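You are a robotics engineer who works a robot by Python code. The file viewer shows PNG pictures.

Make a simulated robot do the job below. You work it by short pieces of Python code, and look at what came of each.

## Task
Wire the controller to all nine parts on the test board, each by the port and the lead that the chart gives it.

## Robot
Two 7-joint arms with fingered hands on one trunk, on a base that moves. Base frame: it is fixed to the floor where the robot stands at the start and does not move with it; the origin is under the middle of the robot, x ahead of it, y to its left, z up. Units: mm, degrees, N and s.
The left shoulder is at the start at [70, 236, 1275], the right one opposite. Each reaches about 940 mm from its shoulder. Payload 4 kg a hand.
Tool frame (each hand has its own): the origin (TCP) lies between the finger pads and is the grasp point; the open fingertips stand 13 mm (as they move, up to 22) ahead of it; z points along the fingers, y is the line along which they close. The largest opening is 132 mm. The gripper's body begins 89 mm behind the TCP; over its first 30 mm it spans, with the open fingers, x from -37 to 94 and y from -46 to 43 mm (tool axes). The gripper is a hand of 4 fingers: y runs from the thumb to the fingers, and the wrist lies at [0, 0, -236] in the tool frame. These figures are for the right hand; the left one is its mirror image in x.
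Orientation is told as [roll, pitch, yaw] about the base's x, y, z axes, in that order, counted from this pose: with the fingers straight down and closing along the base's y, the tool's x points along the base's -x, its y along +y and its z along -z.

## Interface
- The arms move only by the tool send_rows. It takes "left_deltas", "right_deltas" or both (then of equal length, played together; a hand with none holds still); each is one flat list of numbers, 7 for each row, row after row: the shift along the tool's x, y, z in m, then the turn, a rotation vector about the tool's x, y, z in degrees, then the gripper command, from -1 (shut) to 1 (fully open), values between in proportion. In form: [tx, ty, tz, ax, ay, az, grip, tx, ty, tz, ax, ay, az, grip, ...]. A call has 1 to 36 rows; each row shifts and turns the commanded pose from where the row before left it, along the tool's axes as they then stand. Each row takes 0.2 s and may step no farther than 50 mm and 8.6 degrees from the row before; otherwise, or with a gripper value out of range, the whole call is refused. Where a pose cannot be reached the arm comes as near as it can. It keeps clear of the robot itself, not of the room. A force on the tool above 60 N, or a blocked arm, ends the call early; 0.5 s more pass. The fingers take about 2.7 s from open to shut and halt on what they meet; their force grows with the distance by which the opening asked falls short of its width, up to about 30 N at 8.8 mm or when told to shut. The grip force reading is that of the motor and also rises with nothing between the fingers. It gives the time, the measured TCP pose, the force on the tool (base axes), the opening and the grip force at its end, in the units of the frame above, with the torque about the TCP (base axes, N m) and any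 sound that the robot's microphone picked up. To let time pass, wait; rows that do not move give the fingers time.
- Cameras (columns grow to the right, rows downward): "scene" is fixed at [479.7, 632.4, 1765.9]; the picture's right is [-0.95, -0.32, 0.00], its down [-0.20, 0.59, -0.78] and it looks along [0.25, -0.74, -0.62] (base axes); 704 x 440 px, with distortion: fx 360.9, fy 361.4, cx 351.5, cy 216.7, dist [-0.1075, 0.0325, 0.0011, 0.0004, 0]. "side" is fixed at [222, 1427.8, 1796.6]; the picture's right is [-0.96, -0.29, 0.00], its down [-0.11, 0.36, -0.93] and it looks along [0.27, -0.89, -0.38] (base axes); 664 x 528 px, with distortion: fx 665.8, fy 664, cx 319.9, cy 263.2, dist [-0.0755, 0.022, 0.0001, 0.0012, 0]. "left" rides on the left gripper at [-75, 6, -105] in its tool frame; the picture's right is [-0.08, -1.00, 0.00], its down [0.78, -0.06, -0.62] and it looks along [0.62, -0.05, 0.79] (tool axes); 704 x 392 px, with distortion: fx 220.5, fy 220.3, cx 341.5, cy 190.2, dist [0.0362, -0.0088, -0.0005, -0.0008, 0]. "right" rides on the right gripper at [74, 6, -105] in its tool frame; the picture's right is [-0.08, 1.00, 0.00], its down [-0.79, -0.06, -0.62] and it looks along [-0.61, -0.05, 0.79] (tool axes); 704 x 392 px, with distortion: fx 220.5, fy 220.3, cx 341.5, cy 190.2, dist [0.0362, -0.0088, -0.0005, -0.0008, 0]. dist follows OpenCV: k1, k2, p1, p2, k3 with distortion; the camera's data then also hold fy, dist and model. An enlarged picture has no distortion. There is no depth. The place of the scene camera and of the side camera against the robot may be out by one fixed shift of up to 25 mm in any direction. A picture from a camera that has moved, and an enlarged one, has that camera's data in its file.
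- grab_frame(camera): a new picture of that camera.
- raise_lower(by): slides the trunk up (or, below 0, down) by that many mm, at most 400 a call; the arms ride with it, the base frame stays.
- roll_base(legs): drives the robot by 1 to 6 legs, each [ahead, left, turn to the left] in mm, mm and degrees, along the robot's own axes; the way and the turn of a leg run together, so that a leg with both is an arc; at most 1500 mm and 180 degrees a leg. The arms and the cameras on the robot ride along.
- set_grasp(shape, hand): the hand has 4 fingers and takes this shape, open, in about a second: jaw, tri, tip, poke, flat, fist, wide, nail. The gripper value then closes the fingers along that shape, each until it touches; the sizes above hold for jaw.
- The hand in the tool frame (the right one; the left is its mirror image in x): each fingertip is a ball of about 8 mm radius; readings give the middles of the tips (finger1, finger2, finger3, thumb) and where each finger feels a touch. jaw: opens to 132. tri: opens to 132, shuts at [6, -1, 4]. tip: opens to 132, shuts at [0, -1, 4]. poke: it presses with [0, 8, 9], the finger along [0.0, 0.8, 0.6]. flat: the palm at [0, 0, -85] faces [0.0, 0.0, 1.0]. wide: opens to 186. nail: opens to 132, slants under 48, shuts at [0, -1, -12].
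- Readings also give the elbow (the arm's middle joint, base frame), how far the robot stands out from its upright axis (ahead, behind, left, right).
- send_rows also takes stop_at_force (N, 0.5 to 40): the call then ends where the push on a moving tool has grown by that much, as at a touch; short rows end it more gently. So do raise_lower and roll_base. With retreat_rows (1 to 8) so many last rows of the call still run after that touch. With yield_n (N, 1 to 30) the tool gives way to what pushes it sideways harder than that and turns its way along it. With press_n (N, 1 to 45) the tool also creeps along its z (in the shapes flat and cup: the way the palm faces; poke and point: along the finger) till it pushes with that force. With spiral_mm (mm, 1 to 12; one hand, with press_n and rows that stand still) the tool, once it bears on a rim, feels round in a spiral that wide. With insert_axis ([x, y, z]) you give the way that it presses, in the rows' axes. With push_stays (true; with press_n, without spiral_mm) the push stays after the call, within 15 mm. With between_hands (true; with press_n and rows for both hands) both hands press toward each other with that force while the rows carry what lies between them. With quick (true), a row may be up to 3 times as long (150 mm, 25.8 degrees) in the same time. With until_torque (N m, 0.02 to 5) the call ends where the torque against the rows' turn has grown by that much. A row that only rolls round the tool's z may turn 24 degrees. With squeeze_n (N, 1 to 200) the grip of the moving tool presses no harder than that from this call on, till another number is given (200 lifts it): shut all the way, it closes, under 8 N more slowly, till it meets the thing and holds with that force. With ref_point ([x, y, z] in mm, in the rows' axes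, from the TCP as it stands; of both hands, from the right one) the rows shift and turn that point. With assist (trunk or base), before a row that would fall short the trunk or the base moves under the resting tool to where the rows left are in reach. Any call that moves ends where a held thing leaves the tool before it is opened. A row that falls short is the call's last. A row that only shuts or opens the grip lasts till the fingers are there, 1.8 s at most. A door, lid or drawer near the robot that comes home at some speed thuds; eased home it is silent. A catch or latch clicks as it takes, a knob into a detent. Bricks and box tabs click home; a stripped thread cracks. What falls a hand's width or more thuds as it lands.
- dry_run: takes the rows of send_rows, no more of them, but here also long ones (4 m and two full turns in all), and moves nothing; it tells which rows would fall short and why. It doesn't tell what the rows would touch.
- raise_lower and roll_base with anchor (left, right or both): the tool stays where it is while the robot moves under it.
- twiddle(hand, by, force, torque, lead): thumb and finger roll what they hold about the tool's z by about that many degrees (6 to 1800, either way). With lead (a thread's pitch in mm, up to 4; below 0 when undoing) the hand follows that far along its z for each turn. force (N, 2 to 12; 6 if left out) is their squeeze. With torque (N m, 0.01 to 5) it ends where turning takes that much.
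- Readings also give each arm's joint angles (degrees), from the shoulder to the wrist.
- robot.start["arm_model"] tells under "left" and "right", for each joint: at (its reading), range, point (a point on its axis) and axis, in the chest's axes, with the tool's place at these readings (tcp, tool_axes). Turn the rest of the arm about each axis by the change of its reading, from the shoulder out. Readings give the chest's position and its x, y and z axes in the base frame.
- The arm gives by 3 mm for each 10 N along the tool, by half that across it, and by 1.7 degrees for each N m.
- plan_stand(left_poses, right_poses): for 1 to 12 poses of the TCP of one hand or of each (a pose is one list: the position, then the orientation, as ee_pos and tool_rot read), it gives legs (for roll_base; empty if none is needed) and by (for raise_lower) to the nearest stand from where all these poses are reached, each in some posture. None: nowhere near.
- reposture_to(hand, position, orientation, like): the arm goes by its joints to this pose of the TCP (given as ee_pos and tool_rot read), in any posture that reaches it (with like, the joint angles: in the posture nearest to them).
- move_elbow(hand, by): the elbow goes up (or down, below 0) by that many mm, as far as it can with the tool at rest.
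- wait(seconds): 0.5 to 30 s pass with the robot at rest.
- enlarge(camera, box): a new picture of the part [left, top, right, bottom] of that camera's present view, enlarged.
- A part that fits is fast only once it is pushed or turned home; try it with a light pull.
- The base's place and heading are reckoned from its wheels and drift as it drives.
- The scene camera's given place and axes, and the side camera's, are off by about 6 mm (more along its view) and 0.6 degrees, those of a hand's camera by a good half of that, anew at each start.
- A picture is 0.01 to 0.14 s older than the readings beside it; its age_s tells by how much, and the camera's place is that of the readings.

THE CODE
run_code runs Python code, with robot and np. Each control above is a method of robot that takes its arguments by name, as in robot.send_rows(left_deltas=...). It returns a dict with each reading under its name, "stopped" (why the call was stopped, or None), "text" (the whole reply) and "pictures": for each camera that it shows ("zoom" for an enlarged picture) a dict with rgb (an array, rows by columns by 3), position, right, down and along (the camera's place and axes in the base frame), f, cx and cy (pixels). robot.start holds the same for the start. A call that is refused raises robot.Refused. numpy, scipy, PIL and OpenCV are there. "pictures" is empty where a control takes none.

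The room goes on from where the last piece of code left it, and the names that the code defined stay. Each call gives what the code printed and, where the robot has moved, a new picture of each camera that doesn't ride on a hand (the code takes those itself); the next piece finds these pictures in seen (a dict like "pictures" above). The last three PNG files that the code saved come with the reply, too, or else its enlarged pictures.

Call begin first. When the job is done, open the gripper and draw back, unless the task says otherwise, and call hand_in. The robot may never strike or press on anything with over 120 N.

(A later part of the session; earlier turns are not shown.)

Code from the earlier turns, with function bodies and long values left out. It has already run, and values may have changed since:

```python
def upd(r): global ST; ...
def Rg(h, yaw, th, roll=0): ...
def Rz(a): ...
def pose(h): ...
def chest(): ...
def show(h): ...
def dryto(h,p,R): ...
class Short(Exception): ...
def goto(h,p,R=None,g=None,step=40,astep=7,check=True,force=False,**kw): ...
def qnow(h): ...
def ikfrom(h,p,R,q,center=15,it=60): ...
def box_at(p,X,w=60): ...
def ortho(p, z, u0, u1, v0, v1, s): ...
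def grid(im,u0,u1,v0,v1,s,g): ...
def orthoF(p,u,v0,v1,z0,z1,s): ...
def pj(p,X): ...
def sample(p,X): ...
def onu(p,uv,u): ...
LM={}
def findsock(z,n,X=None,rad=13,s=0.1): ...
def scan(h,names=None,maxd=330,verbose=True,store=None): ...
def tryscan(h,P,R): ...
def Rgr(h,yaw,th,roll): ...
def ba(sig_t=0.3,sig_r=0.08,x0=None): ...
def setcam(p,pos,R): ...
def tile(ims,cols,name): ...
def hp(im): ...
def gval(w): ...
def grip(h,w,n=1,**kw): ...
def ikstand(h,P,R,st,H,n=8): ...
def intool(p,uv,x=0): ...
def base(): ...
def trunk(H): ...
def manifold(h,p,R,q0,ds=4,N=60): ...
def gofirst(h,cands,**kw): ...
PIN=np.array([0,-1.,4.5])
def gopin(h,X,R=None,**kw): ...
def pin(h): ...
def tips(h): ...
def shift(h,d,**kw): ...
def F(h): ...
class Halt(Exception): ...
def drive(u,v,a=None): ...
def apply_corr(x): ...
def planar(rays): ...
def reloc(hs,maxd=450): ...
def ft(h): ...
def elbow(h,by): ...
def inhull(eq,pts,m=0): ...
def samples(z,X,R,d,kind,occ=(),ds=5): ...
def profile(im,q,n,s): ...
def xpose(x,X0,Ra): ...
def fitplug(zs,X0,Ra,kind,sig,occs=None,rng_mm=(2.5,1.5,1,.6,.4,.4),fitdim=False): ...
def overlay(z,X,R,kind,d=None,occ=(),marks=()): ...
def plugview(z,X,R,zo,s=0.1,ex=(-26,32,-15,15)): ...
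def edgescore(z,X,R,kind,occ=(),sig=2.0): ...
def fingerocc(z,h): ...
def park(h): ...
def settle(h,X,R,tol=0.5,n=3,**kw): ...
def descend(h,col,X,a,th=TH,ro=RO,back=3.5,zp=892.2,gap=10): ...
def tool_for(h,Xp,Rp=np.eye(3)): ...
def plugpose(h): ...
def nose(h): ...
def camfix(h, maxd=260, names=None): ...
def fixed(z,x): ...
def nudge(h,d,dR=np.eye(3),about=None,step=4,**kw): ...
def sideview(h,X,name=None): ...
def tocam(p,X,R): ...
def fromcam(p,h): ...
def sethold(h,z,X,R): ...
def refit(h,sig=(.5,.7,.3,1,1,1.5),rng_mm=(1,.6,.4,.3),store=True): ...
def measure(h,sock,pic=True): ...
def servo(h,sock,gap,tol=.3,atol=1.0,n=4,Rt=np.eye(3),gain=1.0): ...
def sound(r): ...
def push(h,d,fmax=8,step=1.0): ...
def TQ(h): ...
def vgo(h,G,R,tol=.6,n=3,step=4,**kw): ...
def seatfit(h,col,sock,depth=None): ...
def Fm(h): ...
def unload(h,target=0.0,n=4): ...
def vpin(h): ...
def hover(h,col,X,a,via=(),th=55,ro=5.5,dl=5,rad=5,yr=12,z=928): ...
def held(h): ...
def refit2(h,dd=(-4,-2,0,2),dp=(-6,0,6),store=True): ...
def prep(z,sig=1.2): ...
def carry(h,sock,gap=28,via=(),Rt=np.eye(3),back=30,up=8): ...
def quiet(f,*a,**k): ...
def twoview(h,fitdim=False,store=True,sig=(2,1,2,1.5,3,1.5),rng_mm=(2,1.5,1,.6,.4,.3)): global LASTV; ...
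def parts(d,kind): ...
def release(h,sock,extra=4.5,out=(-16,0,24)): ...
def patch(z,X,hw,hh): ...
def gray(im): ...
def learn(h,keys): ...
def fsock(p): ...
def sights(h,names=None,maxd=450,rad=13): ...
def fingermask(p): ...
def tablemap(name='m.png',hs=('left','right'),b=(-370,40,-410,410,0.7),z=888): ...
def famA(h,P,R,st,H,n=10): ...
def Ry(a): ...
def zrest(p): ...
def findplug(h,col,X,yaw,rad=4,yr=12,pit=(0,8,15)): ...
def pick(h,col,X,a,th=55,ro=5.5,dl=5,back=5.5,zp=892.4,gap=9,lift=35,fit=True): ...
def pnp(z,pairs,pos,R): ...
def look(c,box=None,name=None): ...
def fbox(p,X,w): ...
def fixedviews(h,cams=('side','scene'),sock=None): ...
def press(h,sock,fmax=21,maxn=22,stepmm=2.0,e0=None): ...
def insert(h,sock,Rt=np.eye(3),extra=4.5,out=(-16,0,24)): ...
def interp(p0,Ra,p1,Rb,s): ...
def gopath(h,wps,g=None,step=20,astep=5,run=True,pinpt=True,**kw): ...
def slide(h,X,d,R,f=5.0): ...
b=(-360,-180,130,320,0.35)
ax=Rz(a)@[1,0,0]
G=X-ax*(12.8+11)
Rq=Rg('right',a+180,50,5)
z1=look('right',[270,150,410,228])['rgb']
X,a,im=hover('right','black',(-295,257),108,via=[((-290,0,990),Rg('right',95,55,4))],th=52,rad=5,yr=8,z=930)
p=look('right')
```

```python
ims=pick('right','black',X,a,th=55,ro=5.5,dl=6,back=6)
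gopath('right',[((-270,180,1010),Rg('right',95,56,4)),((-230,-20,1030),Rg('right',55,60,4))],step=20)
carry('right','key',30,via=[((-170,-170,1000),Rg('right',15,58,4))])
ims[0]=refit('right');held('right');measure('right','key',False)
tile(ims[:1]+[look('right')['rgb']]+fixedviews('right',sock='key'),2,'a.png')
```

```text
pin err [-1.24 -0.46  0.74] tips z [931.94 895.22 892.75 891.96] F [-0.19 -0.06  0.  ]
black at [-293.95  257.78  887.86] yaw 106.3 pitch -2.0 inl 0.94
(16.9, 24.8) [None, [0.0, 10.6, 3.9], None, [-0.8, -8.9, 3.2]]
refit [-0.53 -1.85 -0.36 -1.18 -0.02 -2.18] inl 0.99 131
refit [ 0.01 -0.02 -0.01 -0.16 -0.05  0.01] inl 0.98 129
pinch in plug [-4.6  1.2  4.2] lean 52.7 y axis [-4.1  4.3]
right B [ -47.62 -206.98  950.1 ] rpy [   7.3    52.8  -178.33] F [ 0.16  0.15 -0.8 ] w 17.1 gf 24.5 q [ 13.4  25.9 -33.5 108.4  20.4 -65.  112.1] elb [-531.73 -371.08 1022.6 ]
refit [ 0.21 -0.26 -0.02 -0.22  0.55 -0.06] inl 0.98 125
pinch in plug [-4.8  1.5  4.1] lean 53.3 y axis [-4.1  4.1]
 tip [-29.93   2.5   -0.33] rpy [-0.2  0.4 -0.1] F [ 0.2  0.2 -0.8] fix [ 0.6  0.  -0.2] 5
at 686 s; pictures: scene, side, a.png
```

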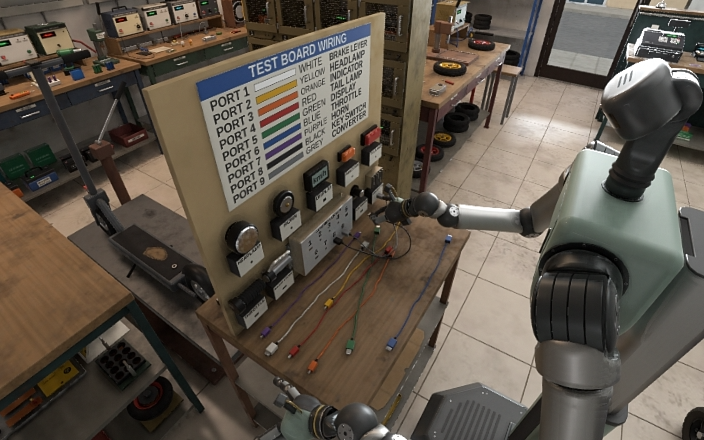

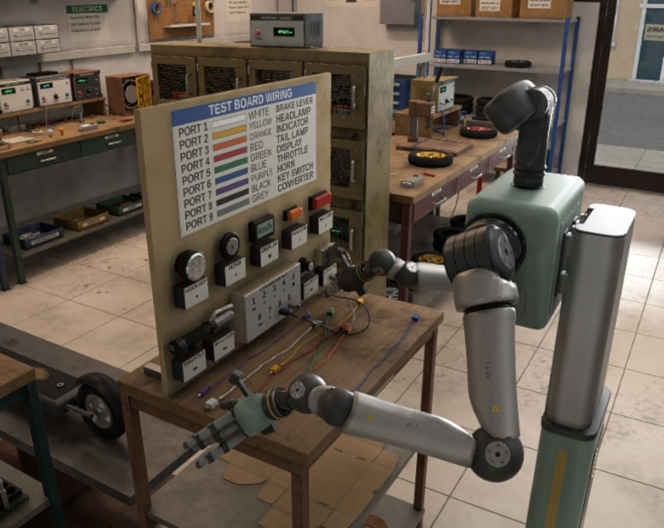

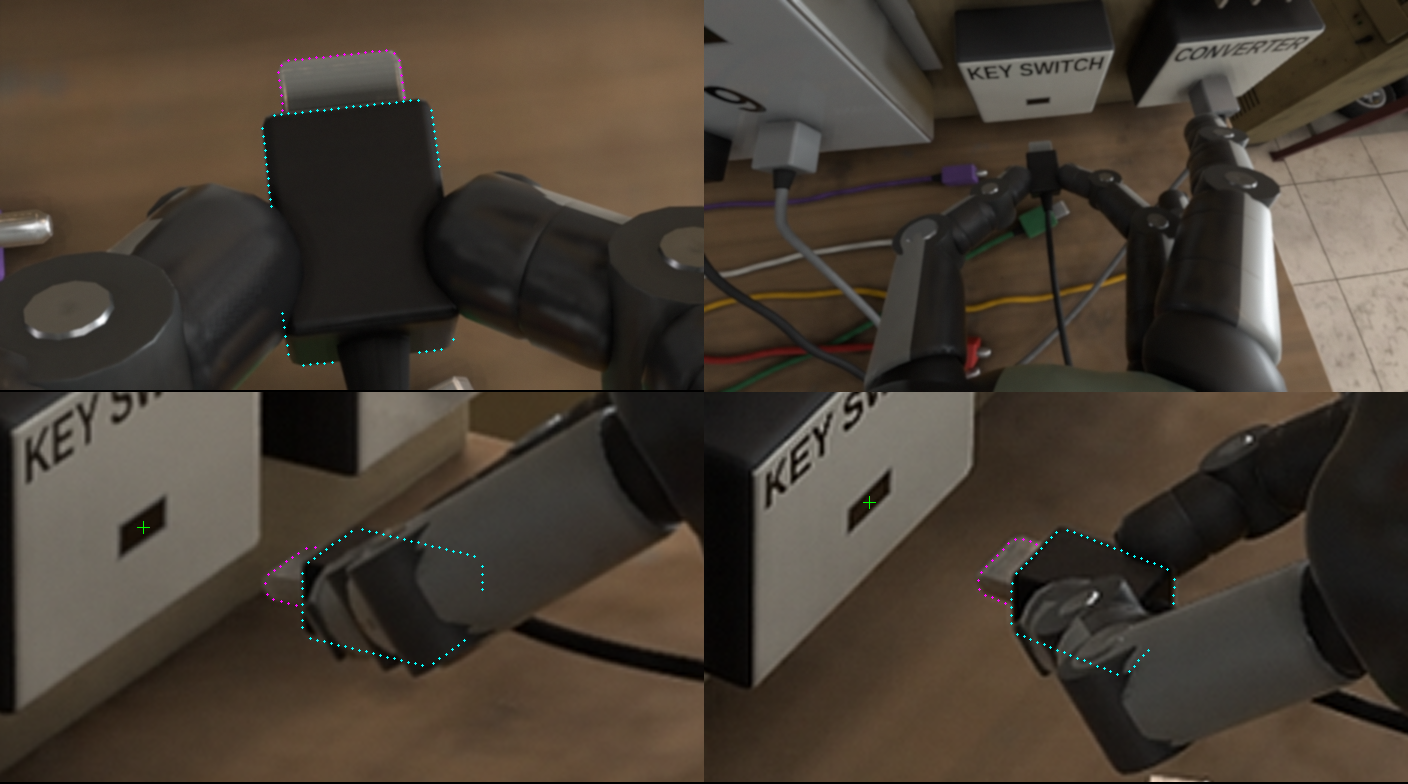

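```python
insert('right','key')
```

```text
tip [-29.93   2.5   -0.33] rpy [-0.2  0.4 -0.1] F [ 0.2  0.2 -0.8] fix [ 0.6  0.  -0.2] 5
 tip [-11.65   0.24  -0.55] rpy [-0.2  0.4 -0.1] F [0.8 0.2 0.8] fix [-0.3  0.  -0.9] 5
 tip [-11.65   0.24  -0.55] rpy [-0.2  0.4 -0.1] F [0.8 0.2 0.8] fix [-0.3  0.  -0.9] 5
 tip [-4.46  0.04  0.29] rpy [-0.2  0.3 -0.1] F [ 0.8  0.8 -0.5] fix [-0.   0.4 -1.4] 5
 tip [-2.86 -0.07  0.49] rpy [-0.2  0.3 -0.1] F [-0.6 -0.5 -0.2] fix [ 0.3 -0.2 -0.7] 5
 0 d -1.4/9 v -0.3 z -0.4 F [ 0.  -0.7 -0.6] Tz 0.01  
 1 d 0.8/9 v 0.4 z 0.2 F [-0.1  0.5  0.4] Tz 0.02  
 2 d 2.1/9 v 0.3 z 0.1 F [-2.6 -0.1  0.4] Tz -0.02  
 3 d 3.1/9 v 0.3 z 0.2 F [-4.2 -0.3  1.1] Tz -0.04  
 4 d 4.1/9 v 0.3 z 0.3 F [-6.5 -0.5  0.2] Tz -0.02  
 5 d 5.1/9 v 0.1 z -0.1 F [-9.4 -0.2  2.1] Tz -0.01  
 6 d 6.0/9 v 0.3 z -0.8 F [-12.2  -0.1   3.5] Tz -0.04  
 7 d 9.2/9 v -0.2 z -0.5 F [-8.7  0.3  2.3] Tz 0.05 ['heard: snap'] 
 pull [ 1.5 -0.1  1. ] depth 7.8
 open (23.2, 0.2) [ 0.  -0.4  0.2]
 gap black key 0.5
SNAP True
at 716 s; pictures: scene, side, a.png
```

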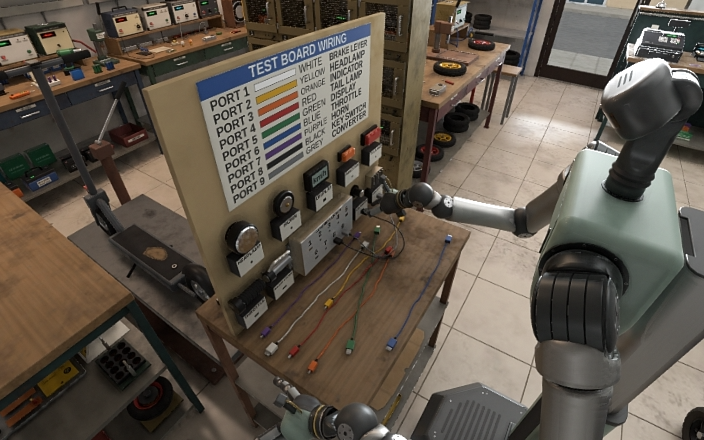

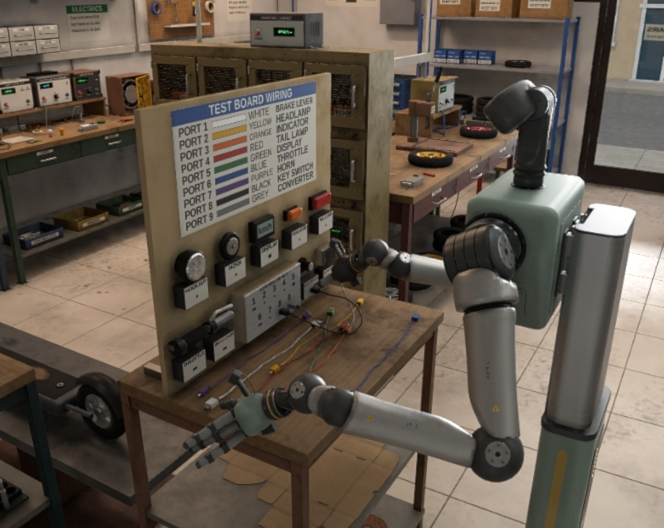

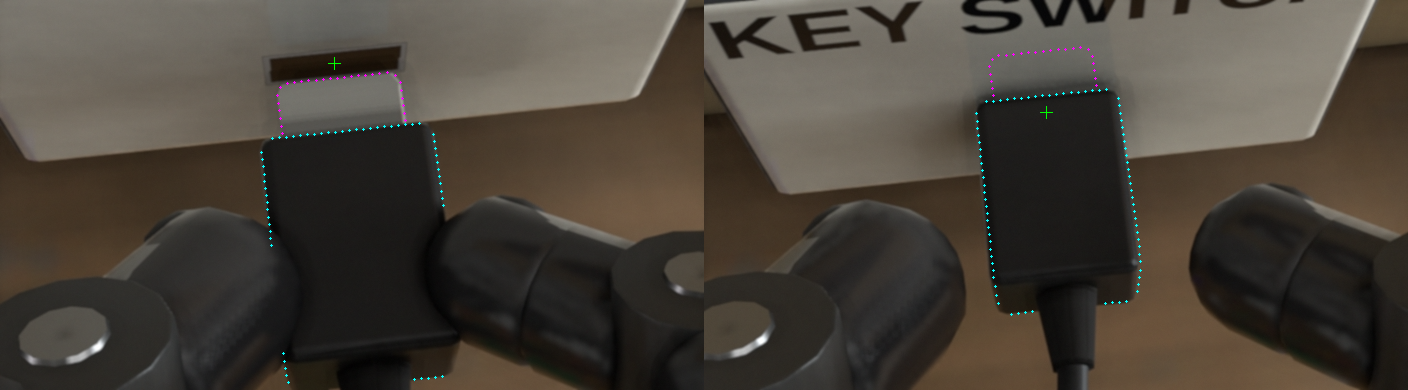

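```python
def away(h):
    p,R=pose(h);X=pin(h)+[-45,0,45];gopath(h,[(X,Rg(h,0,68))],step=15,astep=5)
def survey(name='m.png',zs=1085,vl=190,vr=-190):
    gopath('left',[((-170,vl,zs),Rg('left',0,60))],step=35,astep=7);gopath('right',[((-170,vr,zs),Rg('right',0,60))],step=35,astep=7)
    grip('left',132,1);grip('right',132,1);upd(robot.wait(seconds=.5));tablemap(name)
away('right');survey('a.png',vl=210,vr=-150)
s=look('scene');look('scene',[255,190,470,375],'b.png');
```

```text
at 728 s; pictures: scene, side, a.png, b.png
```

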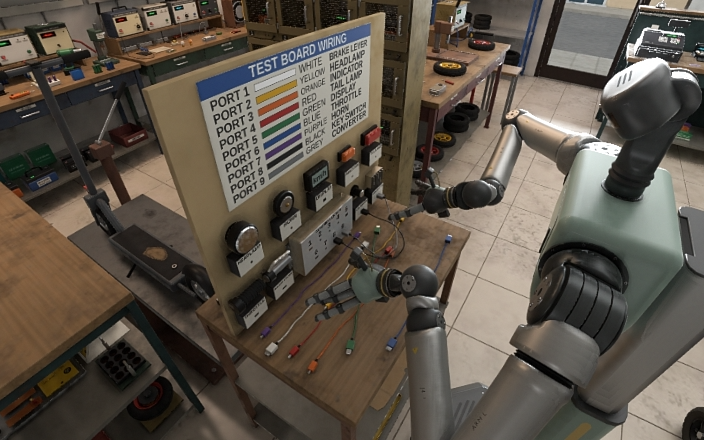

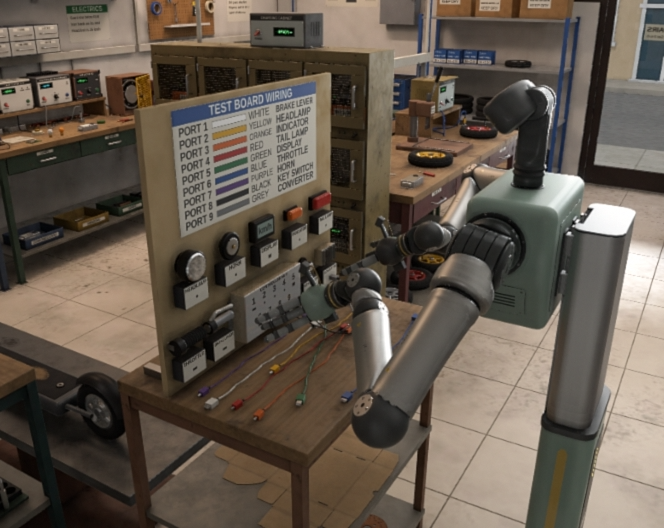

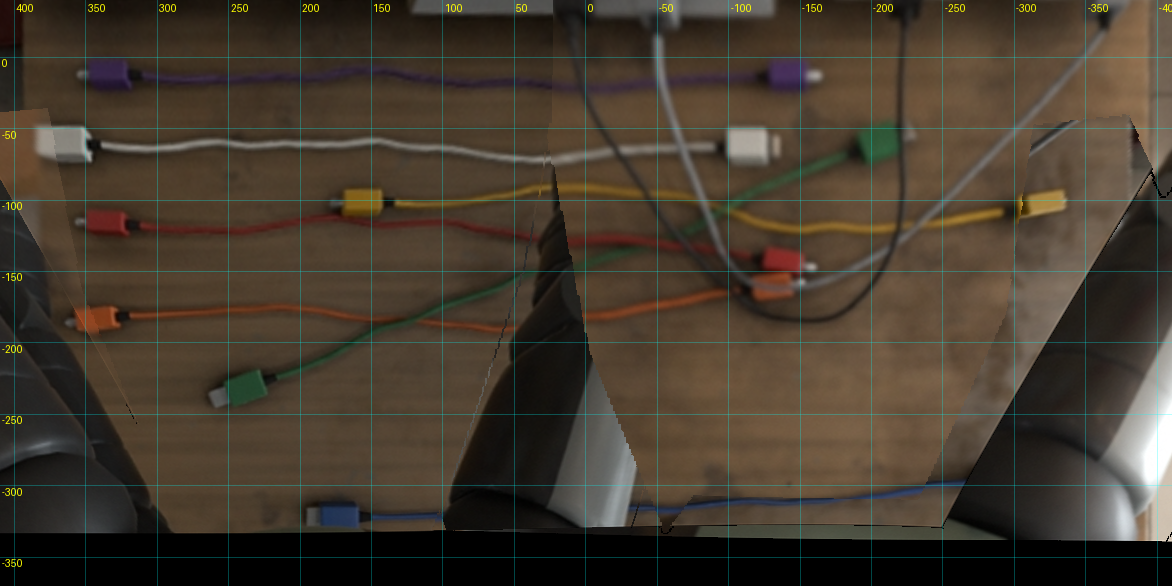

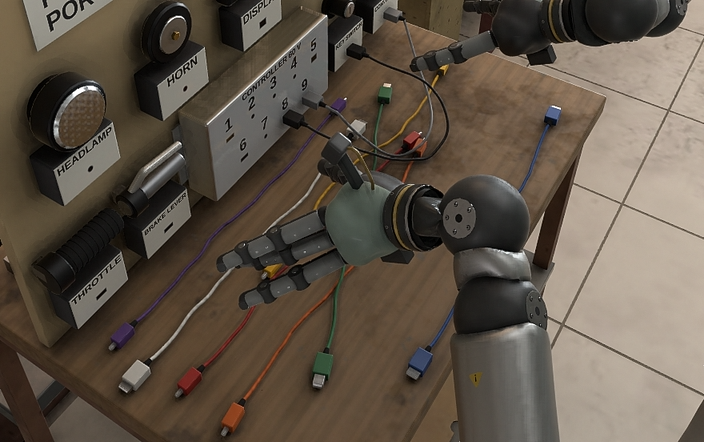

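```python
park('left');show('right')
X,a,im=hover('right','green',(-232,238),107,via=[((-200,20,1020),Rg('right',55,58))],th=48,rad=5,yr=8)
show('right')
if np.linalg.norm(X[:2]-[-232,238])<9:
    ims=pick('right','green',X,a,th=48,ro=5.2,dl=4,back=5.5);tile([im]+ims,2,'a.png')
```

```text
right B [-174.48 -152.44 1087.7 ] rpy [ -0.7   60.1  179.47] F [-0.18  0.26 -1.  ] w 132.1 gf 0.1 q [  81.9   50.9 -120.4  141.6   45.7  -86.1  153.2] elb [-396.61 -486.76 1277.8 ]
green at [-232.52  239.6   888.77] yaw 110.1 pitch -0.4 inl 0.99
right B [-230.98  234.22  928.8 ] rpy [  8.1   47.6  -71.93] F [-0.06  0.19  0.  ] w 132.1 gf 0.1 q [ 44.9   2.  -55.2  75.5 -65.2 -16.9 117.1] elb [-373.77 -219.14 1092.9 ]
pin err [-0.06  0.99  1.52] tips z [932.46 895.66 898.85 893.03] F [-0.77 -0.22  0.2 ]
green at [-231.84  238.95  887.3 ] yaw 110.0 pitch 3.2 inl 0.98
(16.2, 11.1) [None, [-0.2, 8.7, 4.2], None, [0.5, -9.9, 3.8]]
refit [ 0.18 -2.68 -0.05 -1.6  -0.38  0.58] inl 0.95 149
refit [ 0.02 -0.01 -0.   -0.14 -0.17  0.02] inl 0.95 145
pinch in plug [-4.8  0.   4.9] lean 50.6 y axis [-5.1  3.5]
at 749 s; pictures: scene, side, a.png
```

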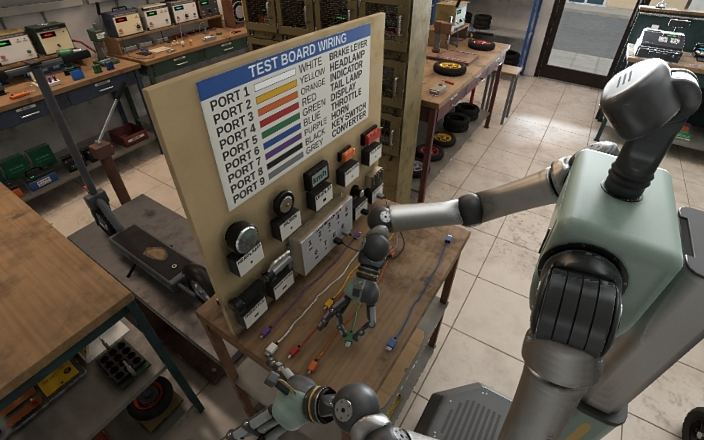

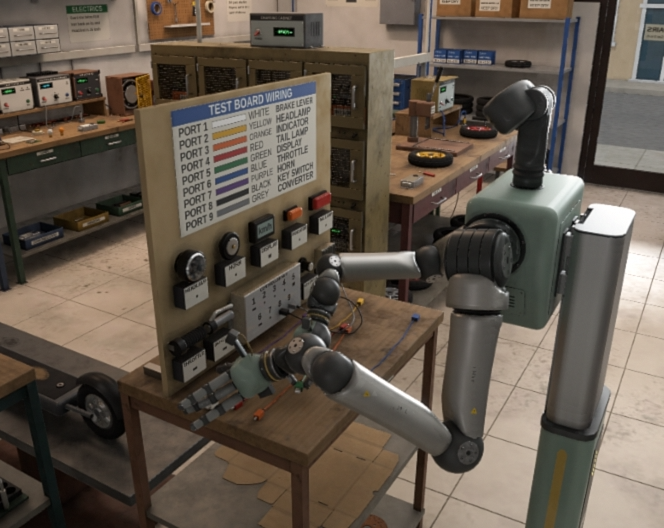

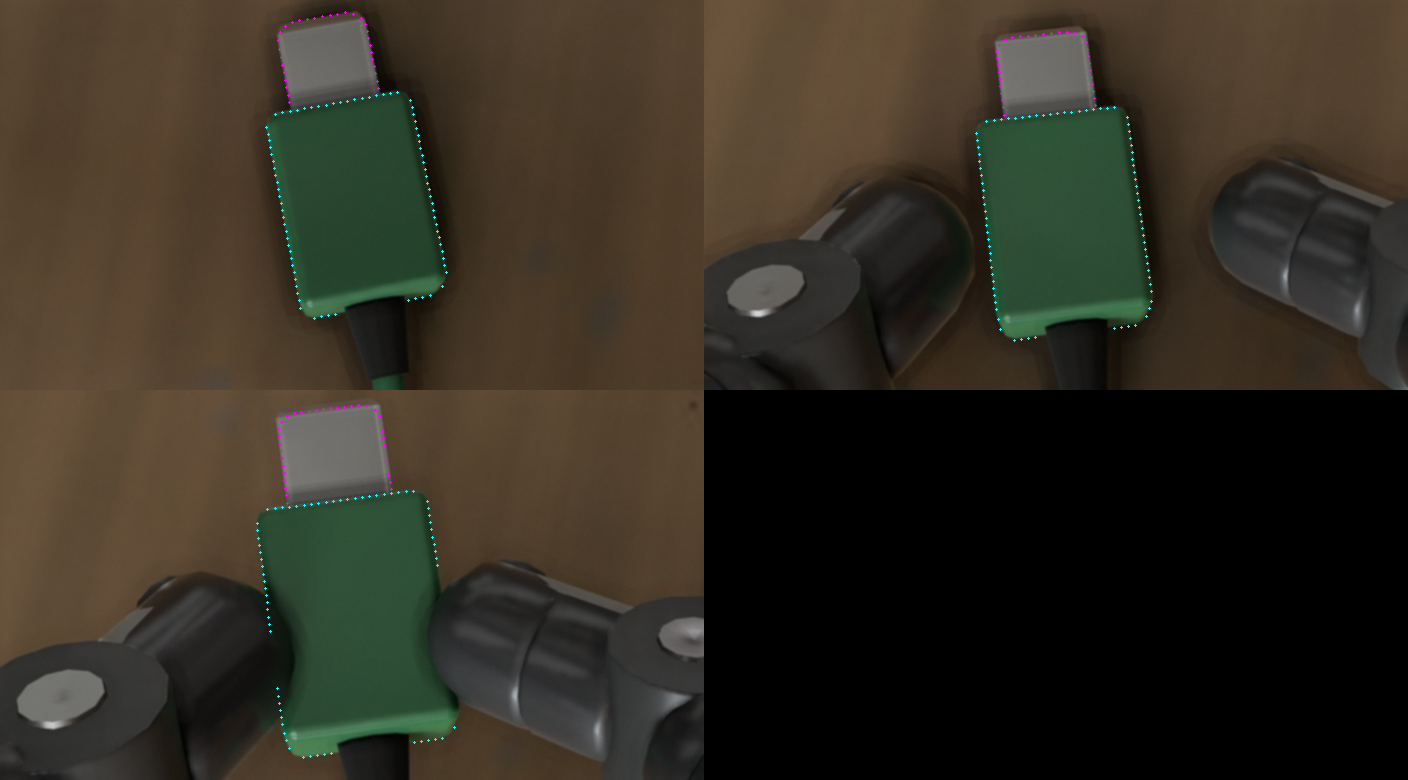

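```python
print(pose('right'),pose('left'))
```

```text
(array([-229.28,  232.32,  930.2 ]), array([[-0.25,  0.96, -0.14],
       [ 0.62,  0.27,  0.74],
       [ 0.74,  0.09, -0.66]])) (array([-194.59,  522.15, 1061.6 ]), array([[-0.45, -0.25,  0.85],
       [-0.12,  0.97,  0.22],
       [-0.88, -0.  , -0.47]]))
at 749 s; pictures: none, as the robot has not moved
```

```python
import inspect
p1=robot.enlarge(camera='scene',box=[200,60,520,300])
from PIL import Image
Image.fromarray(p1['pictures']['zoom']['rgb']).save('a.png')
s=robot.grab_frame(camera='scene');Image.fromarray(s['pictures']['scene']['rgb']).save('b.png')
s=robot.grab_frame(camera='side');Image.fromarray(s['pictures']['side']['rgb']).save('c.png')
```

```text
at 749 s; pictures: a.png, b.png, c.png
```

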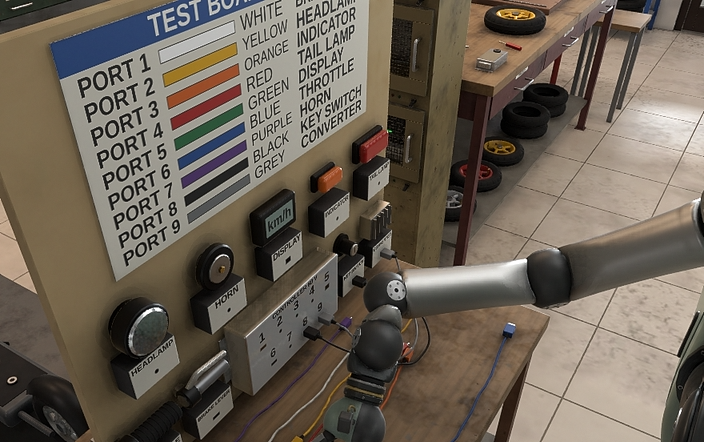

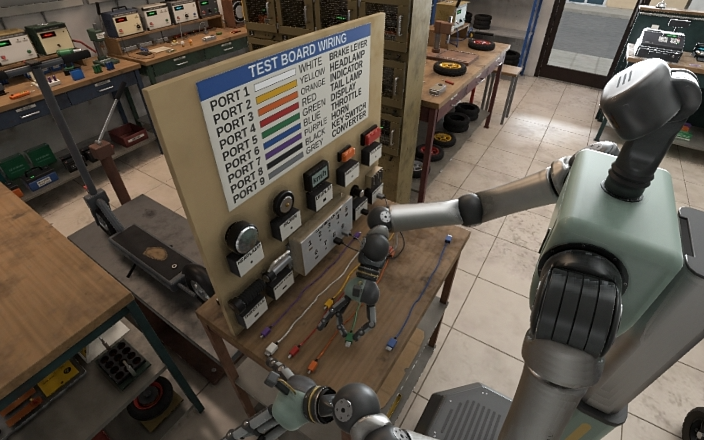

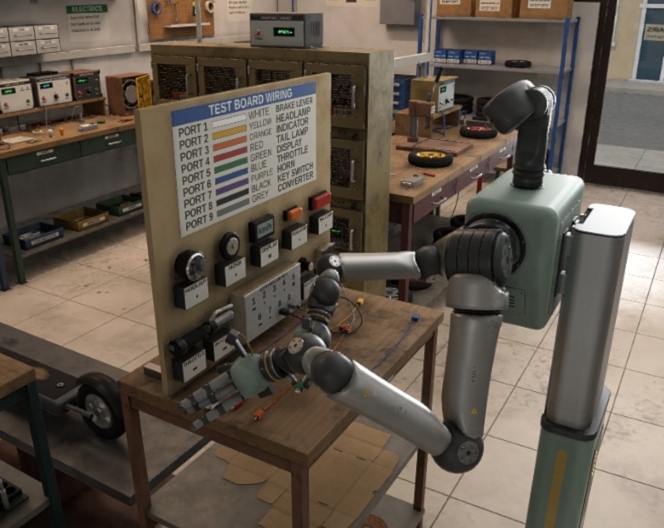

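```python
h='right'
gopath(h,[((-230,300,960),Rg(h,98,60,3))],step=15,astep=4)
trunk(1440)
show(h);print(F(h),qnow(h))
def scn(X,w=130,c='scene'):
    p=look(c);return look(c,fbox(p,X,w))['rgb']
ims=[scn((-150,0,920),130),scn((-150,0,950),170,'side')]
tile(ims,1,'a.png')
```

```text
right B [-227.71  296.22 1072.8 ] rpy [  5.4   59.9  -77.13] F [-0.11  0.38 -0.3 ] w 16.2 gf 11.1 q [ 43.   -3.5 -52.5  70.  -58.6 -10.8 115.3] elb [-382.45 -188.34 1195.5 ]
[-0.11  0.38 -0.3 ] [ 43.   -3.5 -52.5  70.  -58.6 -10.8 115.3]
at 752 s; pictures: scene, side, a.png
```

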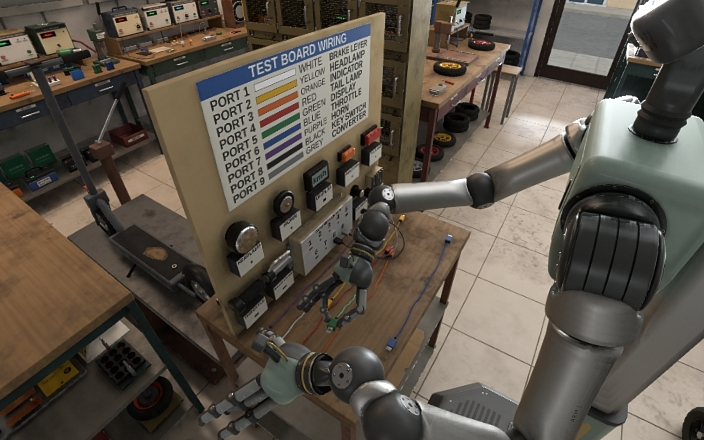

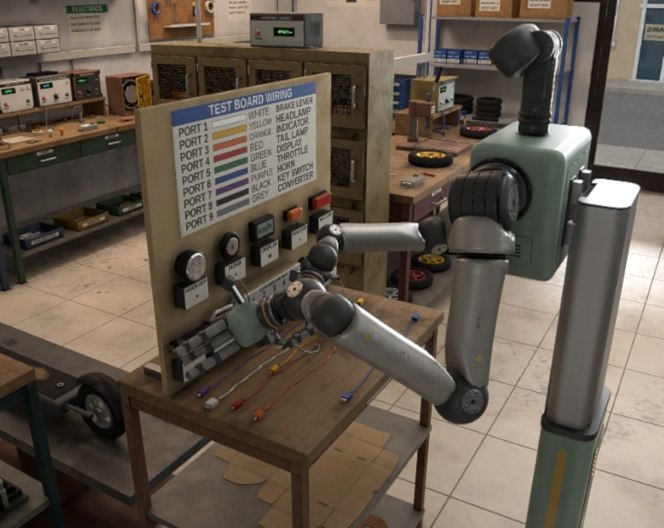

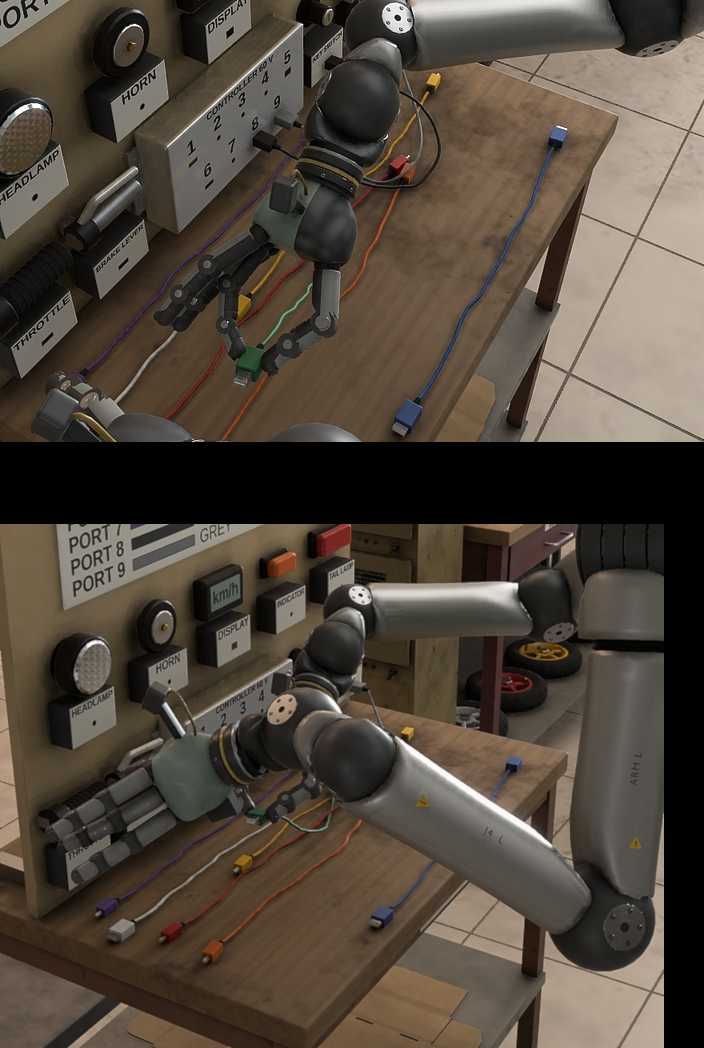

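```python
gopath(h,[((-230,290,1200),Rg(h,92,72,0))],step=15,astep=4);upd(robot.wait(seconds=.5))
show(h)
ims=[scn((-150,50,980),130),scn((-150,50,1000),170,'side')]
tile(ims,1,'a.png')
```

```text
right B [-229.46  286.85 1203.1 ] rpy [  1.3   71.9  -86.83] F [0.74 0.32 0.2 ] w 16.2 gf 11.8 q [ 39.5  -1.1 -42.5  88.6 -60.2 -13.3 129. ] elb [-395.15 -206.22 1185.3 ]
at 755 s; pictures: scene, side, a.png
```

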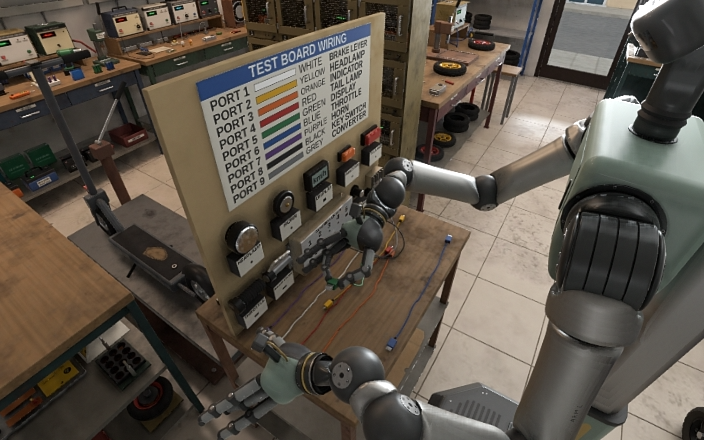

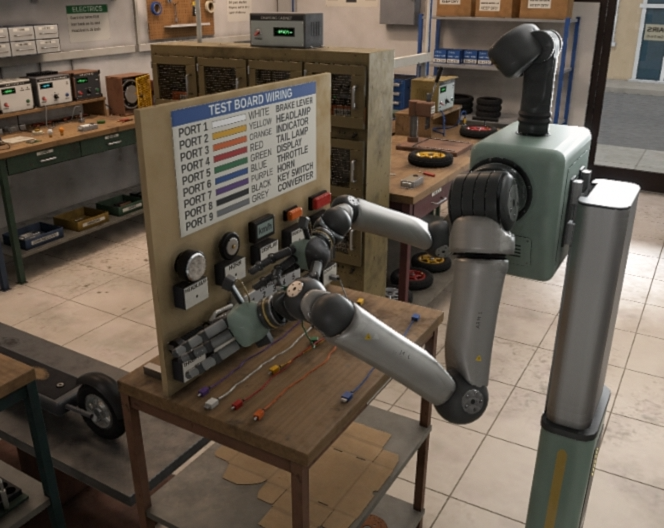

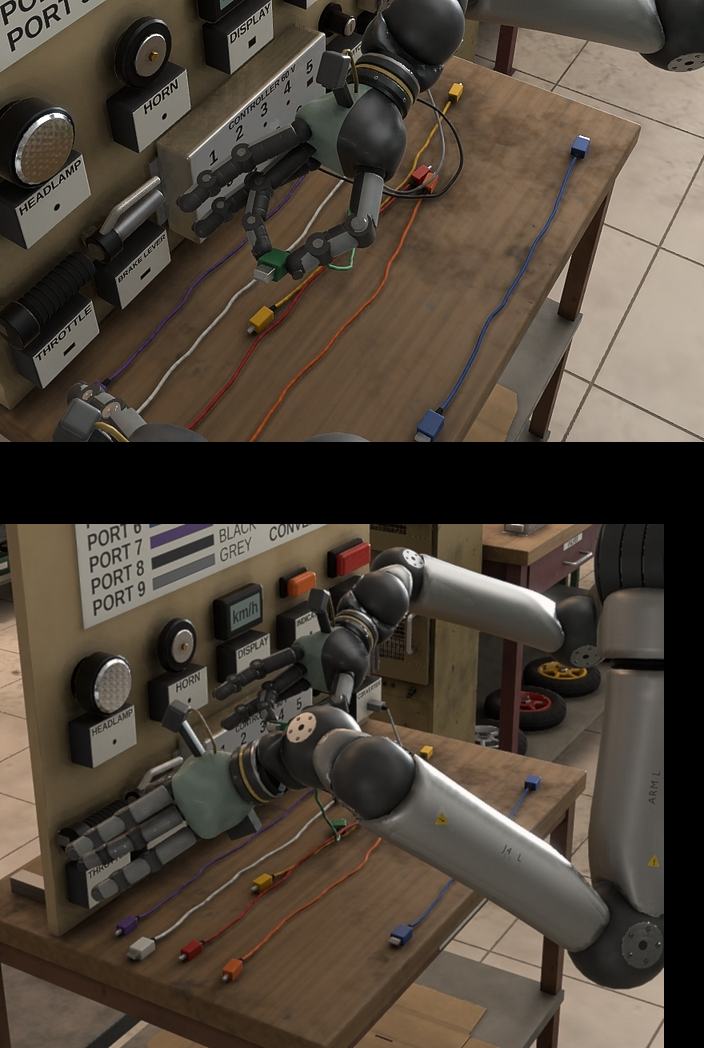

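```python
gopath(h,[((-220,200,1300),Rg(h,88,78,0)),((-220,130,1380),Rg(h,85,80,0))],step=15,astep=4);upd(robot.wait(seconds=1.5))
show(h)
ims=[scn((-150,50,1000),130),scn((-150,50,1100),220,'side')]
tile(ims,1,'a.png')
```

```text
right B [-219.22  125.04 1380.4 ] rpy [ -0.4   80.   -95.33] F [-0.56 -0.58 -0.1 ] w 17.0 gf 10.8 q [ 43.9  13.  -21.4 115.4 -72.6  -5.4 158. ] elb [-372.58 -303.18 1209.5 ]
at 762 s; pictures: scene, side, a.png
```

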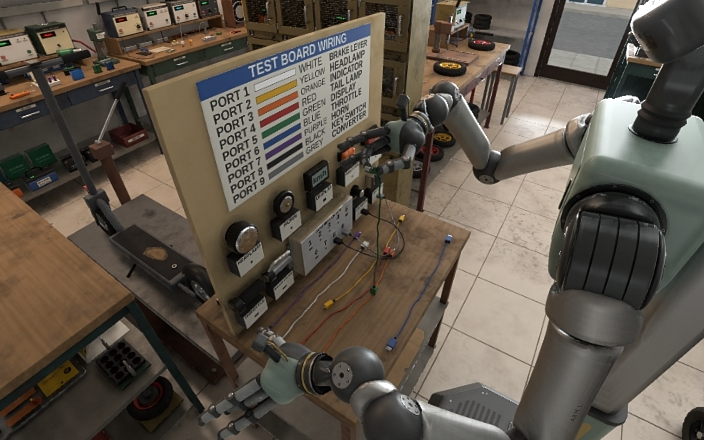

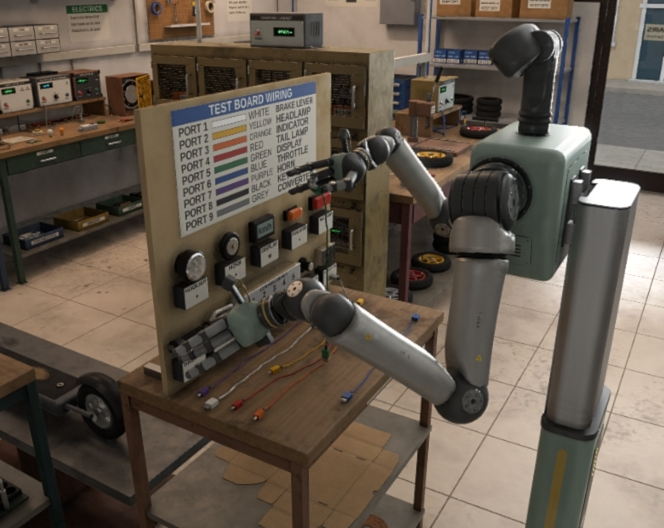

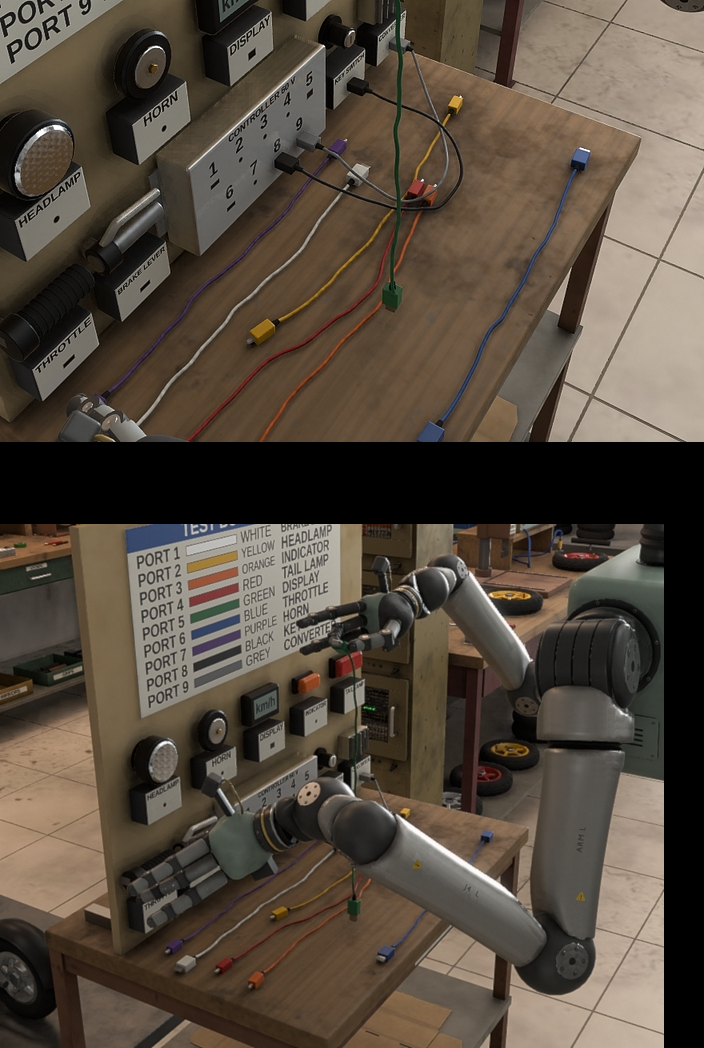

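```python
gopath(h,[((-250,0,1400),Rg(h,65,80,0)),((-250,-150,1400),Rg(h,50,80,0)),((-237,-272,1385),Rg(h,42,80,0))],step=14,astep=4);upd(robot.wait(seconds=3))
show(h)
ims=[scn((-230,-270,950),70),scn((-230,-270,950),80,'side')]
tile(ims,1,'a.png')
```

```text
fix:  3: joint 5, 7 at its end (1 is at the shoulder)
elbow right [-392.09 -298.45 1196.8 ] [ 39.5  11.8 -13.4 122.9 -78.7 -10.  162.8] 
  fix:  3: joint 5, 7 at its end (1 is at the shoulder)
elbow right [-403.19 -302.52 1184.  ] [ 36.8  11.8  -6.6 129.6 -83.6 -11.8 167.9] 
  fix:  2: joint 5, 7 at its end (1 is at the shoulder)
elbow right [-401.02 -301.06 1183.  ] [ 36.9  11.9  -6.7 129.7 -83.6 -11.9 168. ] 
  fix:  2: joint 5, 7 at its end (1 is at the shoulder)
elbow right [-405.25 -303.33 1186.8 ] [ 36.9  11.9  -6.7 129.7 -83.6 -11.9 168. ] 
  fix:  2: joint 5, 7 at its end (1 is at the shoulder)
elbow right [-405.25 -303.33 1186.8 ] [ 36.9  11.9  -6.7 129.7 -83.6 -11.9 168. ] 
Traceback (most recent call last):
  File "code123", line 1, in <module>
    gopath(h,[((-250,0,1400),Rg(h,65,80,0)),((-250,-150,1400),Rg(h,50,80,0)),((-237,-272,1385),Rg(h,42,80,0))],step=14,astep=4);upd(robot.wait(seconds=3))
    ~~~~~~^^^^^^^^^^^^^^^^^^^^^^^^^^^^^^^^^^^^^^^^^^^^^^^^^^^^^^^^^^^^^^^^^^^^^^^^^^^^^^^^^^^^^^^^^^^^^^^^^^^^^^^^^^^^^^^^^^^^^
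  File "code106", line 21, in gopath
    if 'another posture' not in t or tr==5: raise Short(t)
                                            ^^^^^^^^^^^^^^
Short: right hand would fall short: row 2 (row 2: joint 5, 7 at its end (1 is at the shoulder); short by 34.0 mm and 5.0 degrees; another posture of the arm reaches the last pose; with assist the robot looks for a place from which the rows are in reach)
at 773 s; pictures: scene, side
```

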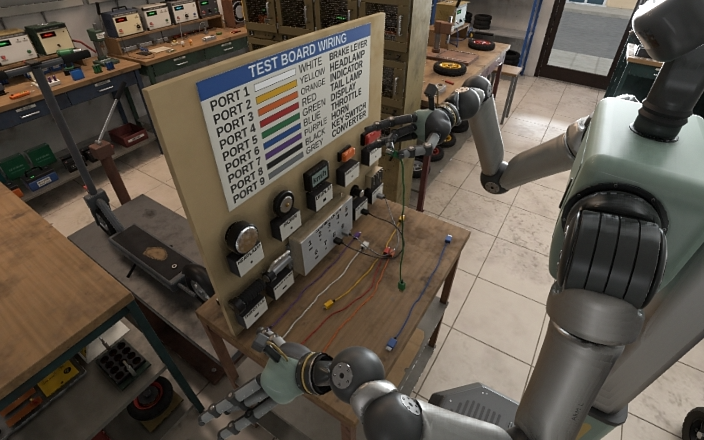

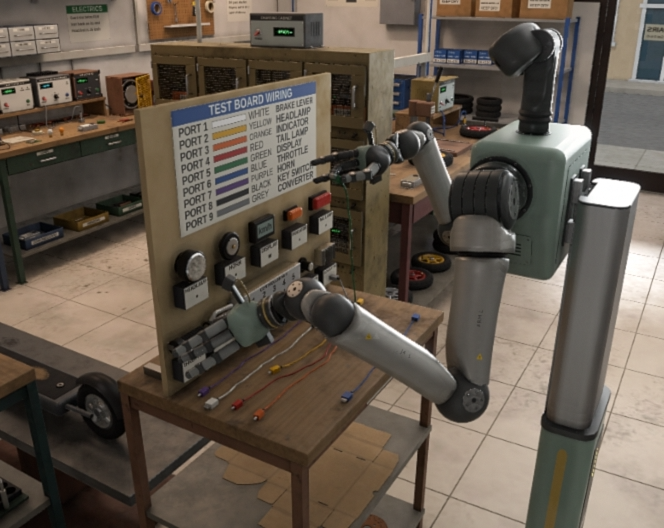

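```python
print([j['range'] for j in robot.start['arm_model']['right']['joints']] if 'joints' in robot.start['arm_model']['right'] else robot.start['arm_model']['right'])
show(h);print(chest()[0])
```

```text
{'at': [-1.1, 146.54, 32.11, 113.12, -81.16, 61.07, 46.5], 'range': [[-66.0, 170.0], [-23.0, 147.0], [-147.0, 147.0], [2.0, 144.0], [-84.0, 84.0], [-115.0, 115.0], [-172.0, 172.0]], 'point': [[67.0, -161.4, 0.5], [67.0, -234.6, 0.6], [68.5, -292.0, 87.6], [98.6, -412.0, 299.2], [327.5, -247.5, 306.7], [377.5, -294.9, 268.9], [377.7, -294.9, 213.9]], 'axis': [[0.0, -1.0, 0.0007], [-0.9999, 0.0, 0.0169], [0.0141, -0.5508, 0.8345], [-0.5235, 0.707, 0.4755], [0.3475, -0.3323, 0.8768], [0.6883, 0.7255, 0.0022], [0.0039, -0.0007, -1.0]], 'slides': [False, False, False, False, False, False, False], 'tcp': [378.4, -295.0, 32.6], 'tool_axes': [[-1.0, 0.0, -0.0039], [0.0, 1.0, -0.0007], [0.0039, -0.0007, -1.0]]}
right B [-235.14   59.66 1390.9 ] rpy [  -0.3    80.   -105.23] F [-0.01 -0.32  0.2 ] w 17.0 gf 10.8 q [ 36.9  11.9  -6.7 129.7 -83.6 -11.9 168. ] elb [-405.25 -303.33 1186.8 ]
[-697.59    2.3  1440.1 ]
at 773 s; pictures: none, as the robot has not moved
```

```python
for H in (1440,1500):
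  for X in [(-237,-272,1385),(-240,-100,1385)]:
    for a in (0,20,40):
      out=[]
      for th in (80,100,120):
        R=Rg(h,a,th,0);out.append((th,famA(h,np.array(X)-R@PIN,R,(-698,2,0),H)))
      print(H,X,a,out)
```

```text
1440 (-237, -272, 1385) 0 [(80, []), (100, []), (120, [])]
1440 (-237, -272, 1385) 20 [(80, []), (100, []), (120, [(3, [27, 85, -85, 141, 75, 9, 133])])]
1440 (-237, -272, 1385) 40 [(80, []), (100, [(5, [-20, 31, 45, 139, -45, 16, 155])]), (120, [(12, [-22, 22, 32, 132, -31, 29, 141])])]
1440 (-240, -100, 1385) 0 [(80, []), (100, []), (120, [(2, [-7, 18, -53, 142, 49, 5, 65])])]
1440 (-240, -100, 1385) 20 [(80, []), (100, []), (120, [])]
1440 (-240, -100, 1385) 40 [(80, []), (100, []), (120, [(2, [-19, 14, 2, 142, -23, 8, 120])])]
1500 (-237, -272, 1385) 0 [(80, []), (100, []), (120, [(5, [-25, 47, -28, 139, 54, 12, 104])])]
1500 (-237, -272, 1385) 20 [(80, []), (100, []), (120, [(10, [-37, 56, -9, 134, 41, 20, 129])])]
1500 (-237, -272, 1385) 40 [(80, [(4, [-26, 44, 48, 140, -52, 10, 162])]), (100, [(10, [32, 102, -82, 134, 49, 19, 158])]), (120, [])]
1500 (-240, -100, 1385) 0 [(80, []), (100, []), (120, [(10, [-11, 21, -53, 134, 51, 14, 74])])]
1500 (-240, -100, 1385) 20 [(80, []), (100, []), (120, [(7, [2, 45, -62, 137, 54, 9, 99])])]
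1500 (-240, -100, 1385) 40 [(80, []), (100, []), (120, [(10, [-23, 14, 0, 134, -22, 18, 113])])]
at 773 s; pictures: none, as the robot has not moved
```

```python
for ub in (-820,-900):
  for X,a in [((-237,-272,1385),40),((-240,-100,1385),50),((-235,60,1390),75),((-200,-200,1250),30),((-130,-110,1050),0)]:
      out=[]
      for th in (65,80):
        R=Rg(h,a,th,0);out.append((th,famA(h,np.array(X)-R@PIN,R,(ub,2,0),1440)))
      print(ub,X,a,out)
  P,R=tool_for(h,LM['p5']-[nose(h),0,0]);print('p5',[(H,famA(h,P,R,(ub,2,0),H)) for H in (1330,1380,1440)])
P,R=tool_for(h,LM['p5']-[nose(h),0,0]);print('p5',[(H,famA(h,P,R,(-700,2,0),H)) for H in (1330,1380,1440)])
```

```text
-820 (-237, -272, 1385) 40 [(65, [(8, [152, 9, 139, 118, 74, 0, -142])]), (80, [(7, [12, 53, 20, 122, -58, 2, 165])])]
-820 (-240, -100, 1385) 50 [(65, [(14, [-31, 126, 30, 126, -3, 1, -158])]), (80, [(4, [31, 41, -5, 126, -59, -12, 168])])]
-820 (-235, 60, 1390) 75 [(65, [(8, [124, 38, -124, 107, -2, 18, -164])]), (80, [(14, [53, 30, -31, 105, -56, 3, 158])])]
-820 (-200, -200, 1250) 30 [(65, [(8, [-42, 130, 11, 125, 17, -21, -164])]), (80, [(15, [22, 70, -39, 124, -1, -17, 157])])]
-820 (-130, -110, 1050) 0 [(65, [(44, [30, 28, -64, 96, 34, -51, 128])]), (80, [(39, [19, 21, -57, 89, 45, -27, 114])])]
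p5 [(1330, [(36, [89, 16, -107, 73, -48, -41, -127])]), (1380, [(34, [80, 17, -103, 70, -40, -46, -138])]), (1440, [(35, [78, 13, -111, 63, -32, -43, -137])])]
-900 (-237, -272, 1385) 40 [(65, [(9, [-25, 120, 16, 108, 0, 16, -163])]), (80, [(2, [39, 73, -28, 109, -27, 9, 170])])]
-900 (-240, -100, 1385) 50 [(65, [(1, [60, 42, -27, 105, -69, -10, 171])]), (80, [(13, [42, 39, -15, 110, -55, -9, 159])])]
-900 (-235, 60, 1390) 75 [(65, [(15, [78, 27, -51, 81, -62, 11, 157])]), (80, [(21, [64, 27, -40, 86, -53, 12, 151])])]
-900 (-200, -200, 1250) 30 [(65, [(18, [31, 36, -8, 106, -59, -29, 154])]), (80, [(25, [21, 46, -19, 108, -25, -15, 147])])]
-900 (-130, -110, 1050) 0 [(65, [(41, [32, 18, -51, 80, 21, -44, 127])]), (80, [(29, [20, 6, -34, 74, 28, -16, 105])])]
p5 [(1330, [(24, [53, 1, -37, 53, 5, -57, 124])]), (1380, [(24, [52, 1, -41, 46, 5, -51, 128])]), (1440, [(20, [53, -3, -43, 31, 6, -40, 130])])]
p5 [(1330, [(33, [36, 20, -57, 103, 40, -82, 110])]), (1380, [(40, [31, 20, -57, 99, 37, -75, 114])]), (1440, [(42, [32, 22, -62, 93, 27, -69, 130])])]
at 773 s; pictures: none, as the robot has not moved
```

```python
gopath(h,[((-235,75,1390),Rg(h,76,100,0))],step=14,astep=4);show(h)
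r=upd(robot.roll_base(legs=[[-150,0,0]],anchor='right'));print(r['stopped'],base());show(h)
print(gopath(h,[((-250,0,1400),Rg(h,65,100,0)),((-250,-150,1400),Rg(h,50,100,0)),((-237,-272,1385),Rg(h,42,100,0))],run=False))
```

```text
right B [-235.5    70.18 1389.4 ] rpy [179.7   80.2   75.67] F [0.24 0.59 0.2 ] w 17.0 gf 11.1 q [ 18.7   8.   -6.6 127.4 -63.8  -3.6 144.3] elb [-492.5  -283.48 1124.2 ]
None [-852.63   -2.95    0.37]
right B [-233.11   71.3  1387.9 ] rpy [179.8   80.2   75.67] F [-0.26 -0.18 -0.4 ] w 15.6 gf 11.3 q [ 37.4   8.   -9.9  94.5 -62.4   5.  132.4] elb [-546.74 -277.54 1182.3 ]
every row is in reach
at 782 s; pictures: scene, side
```

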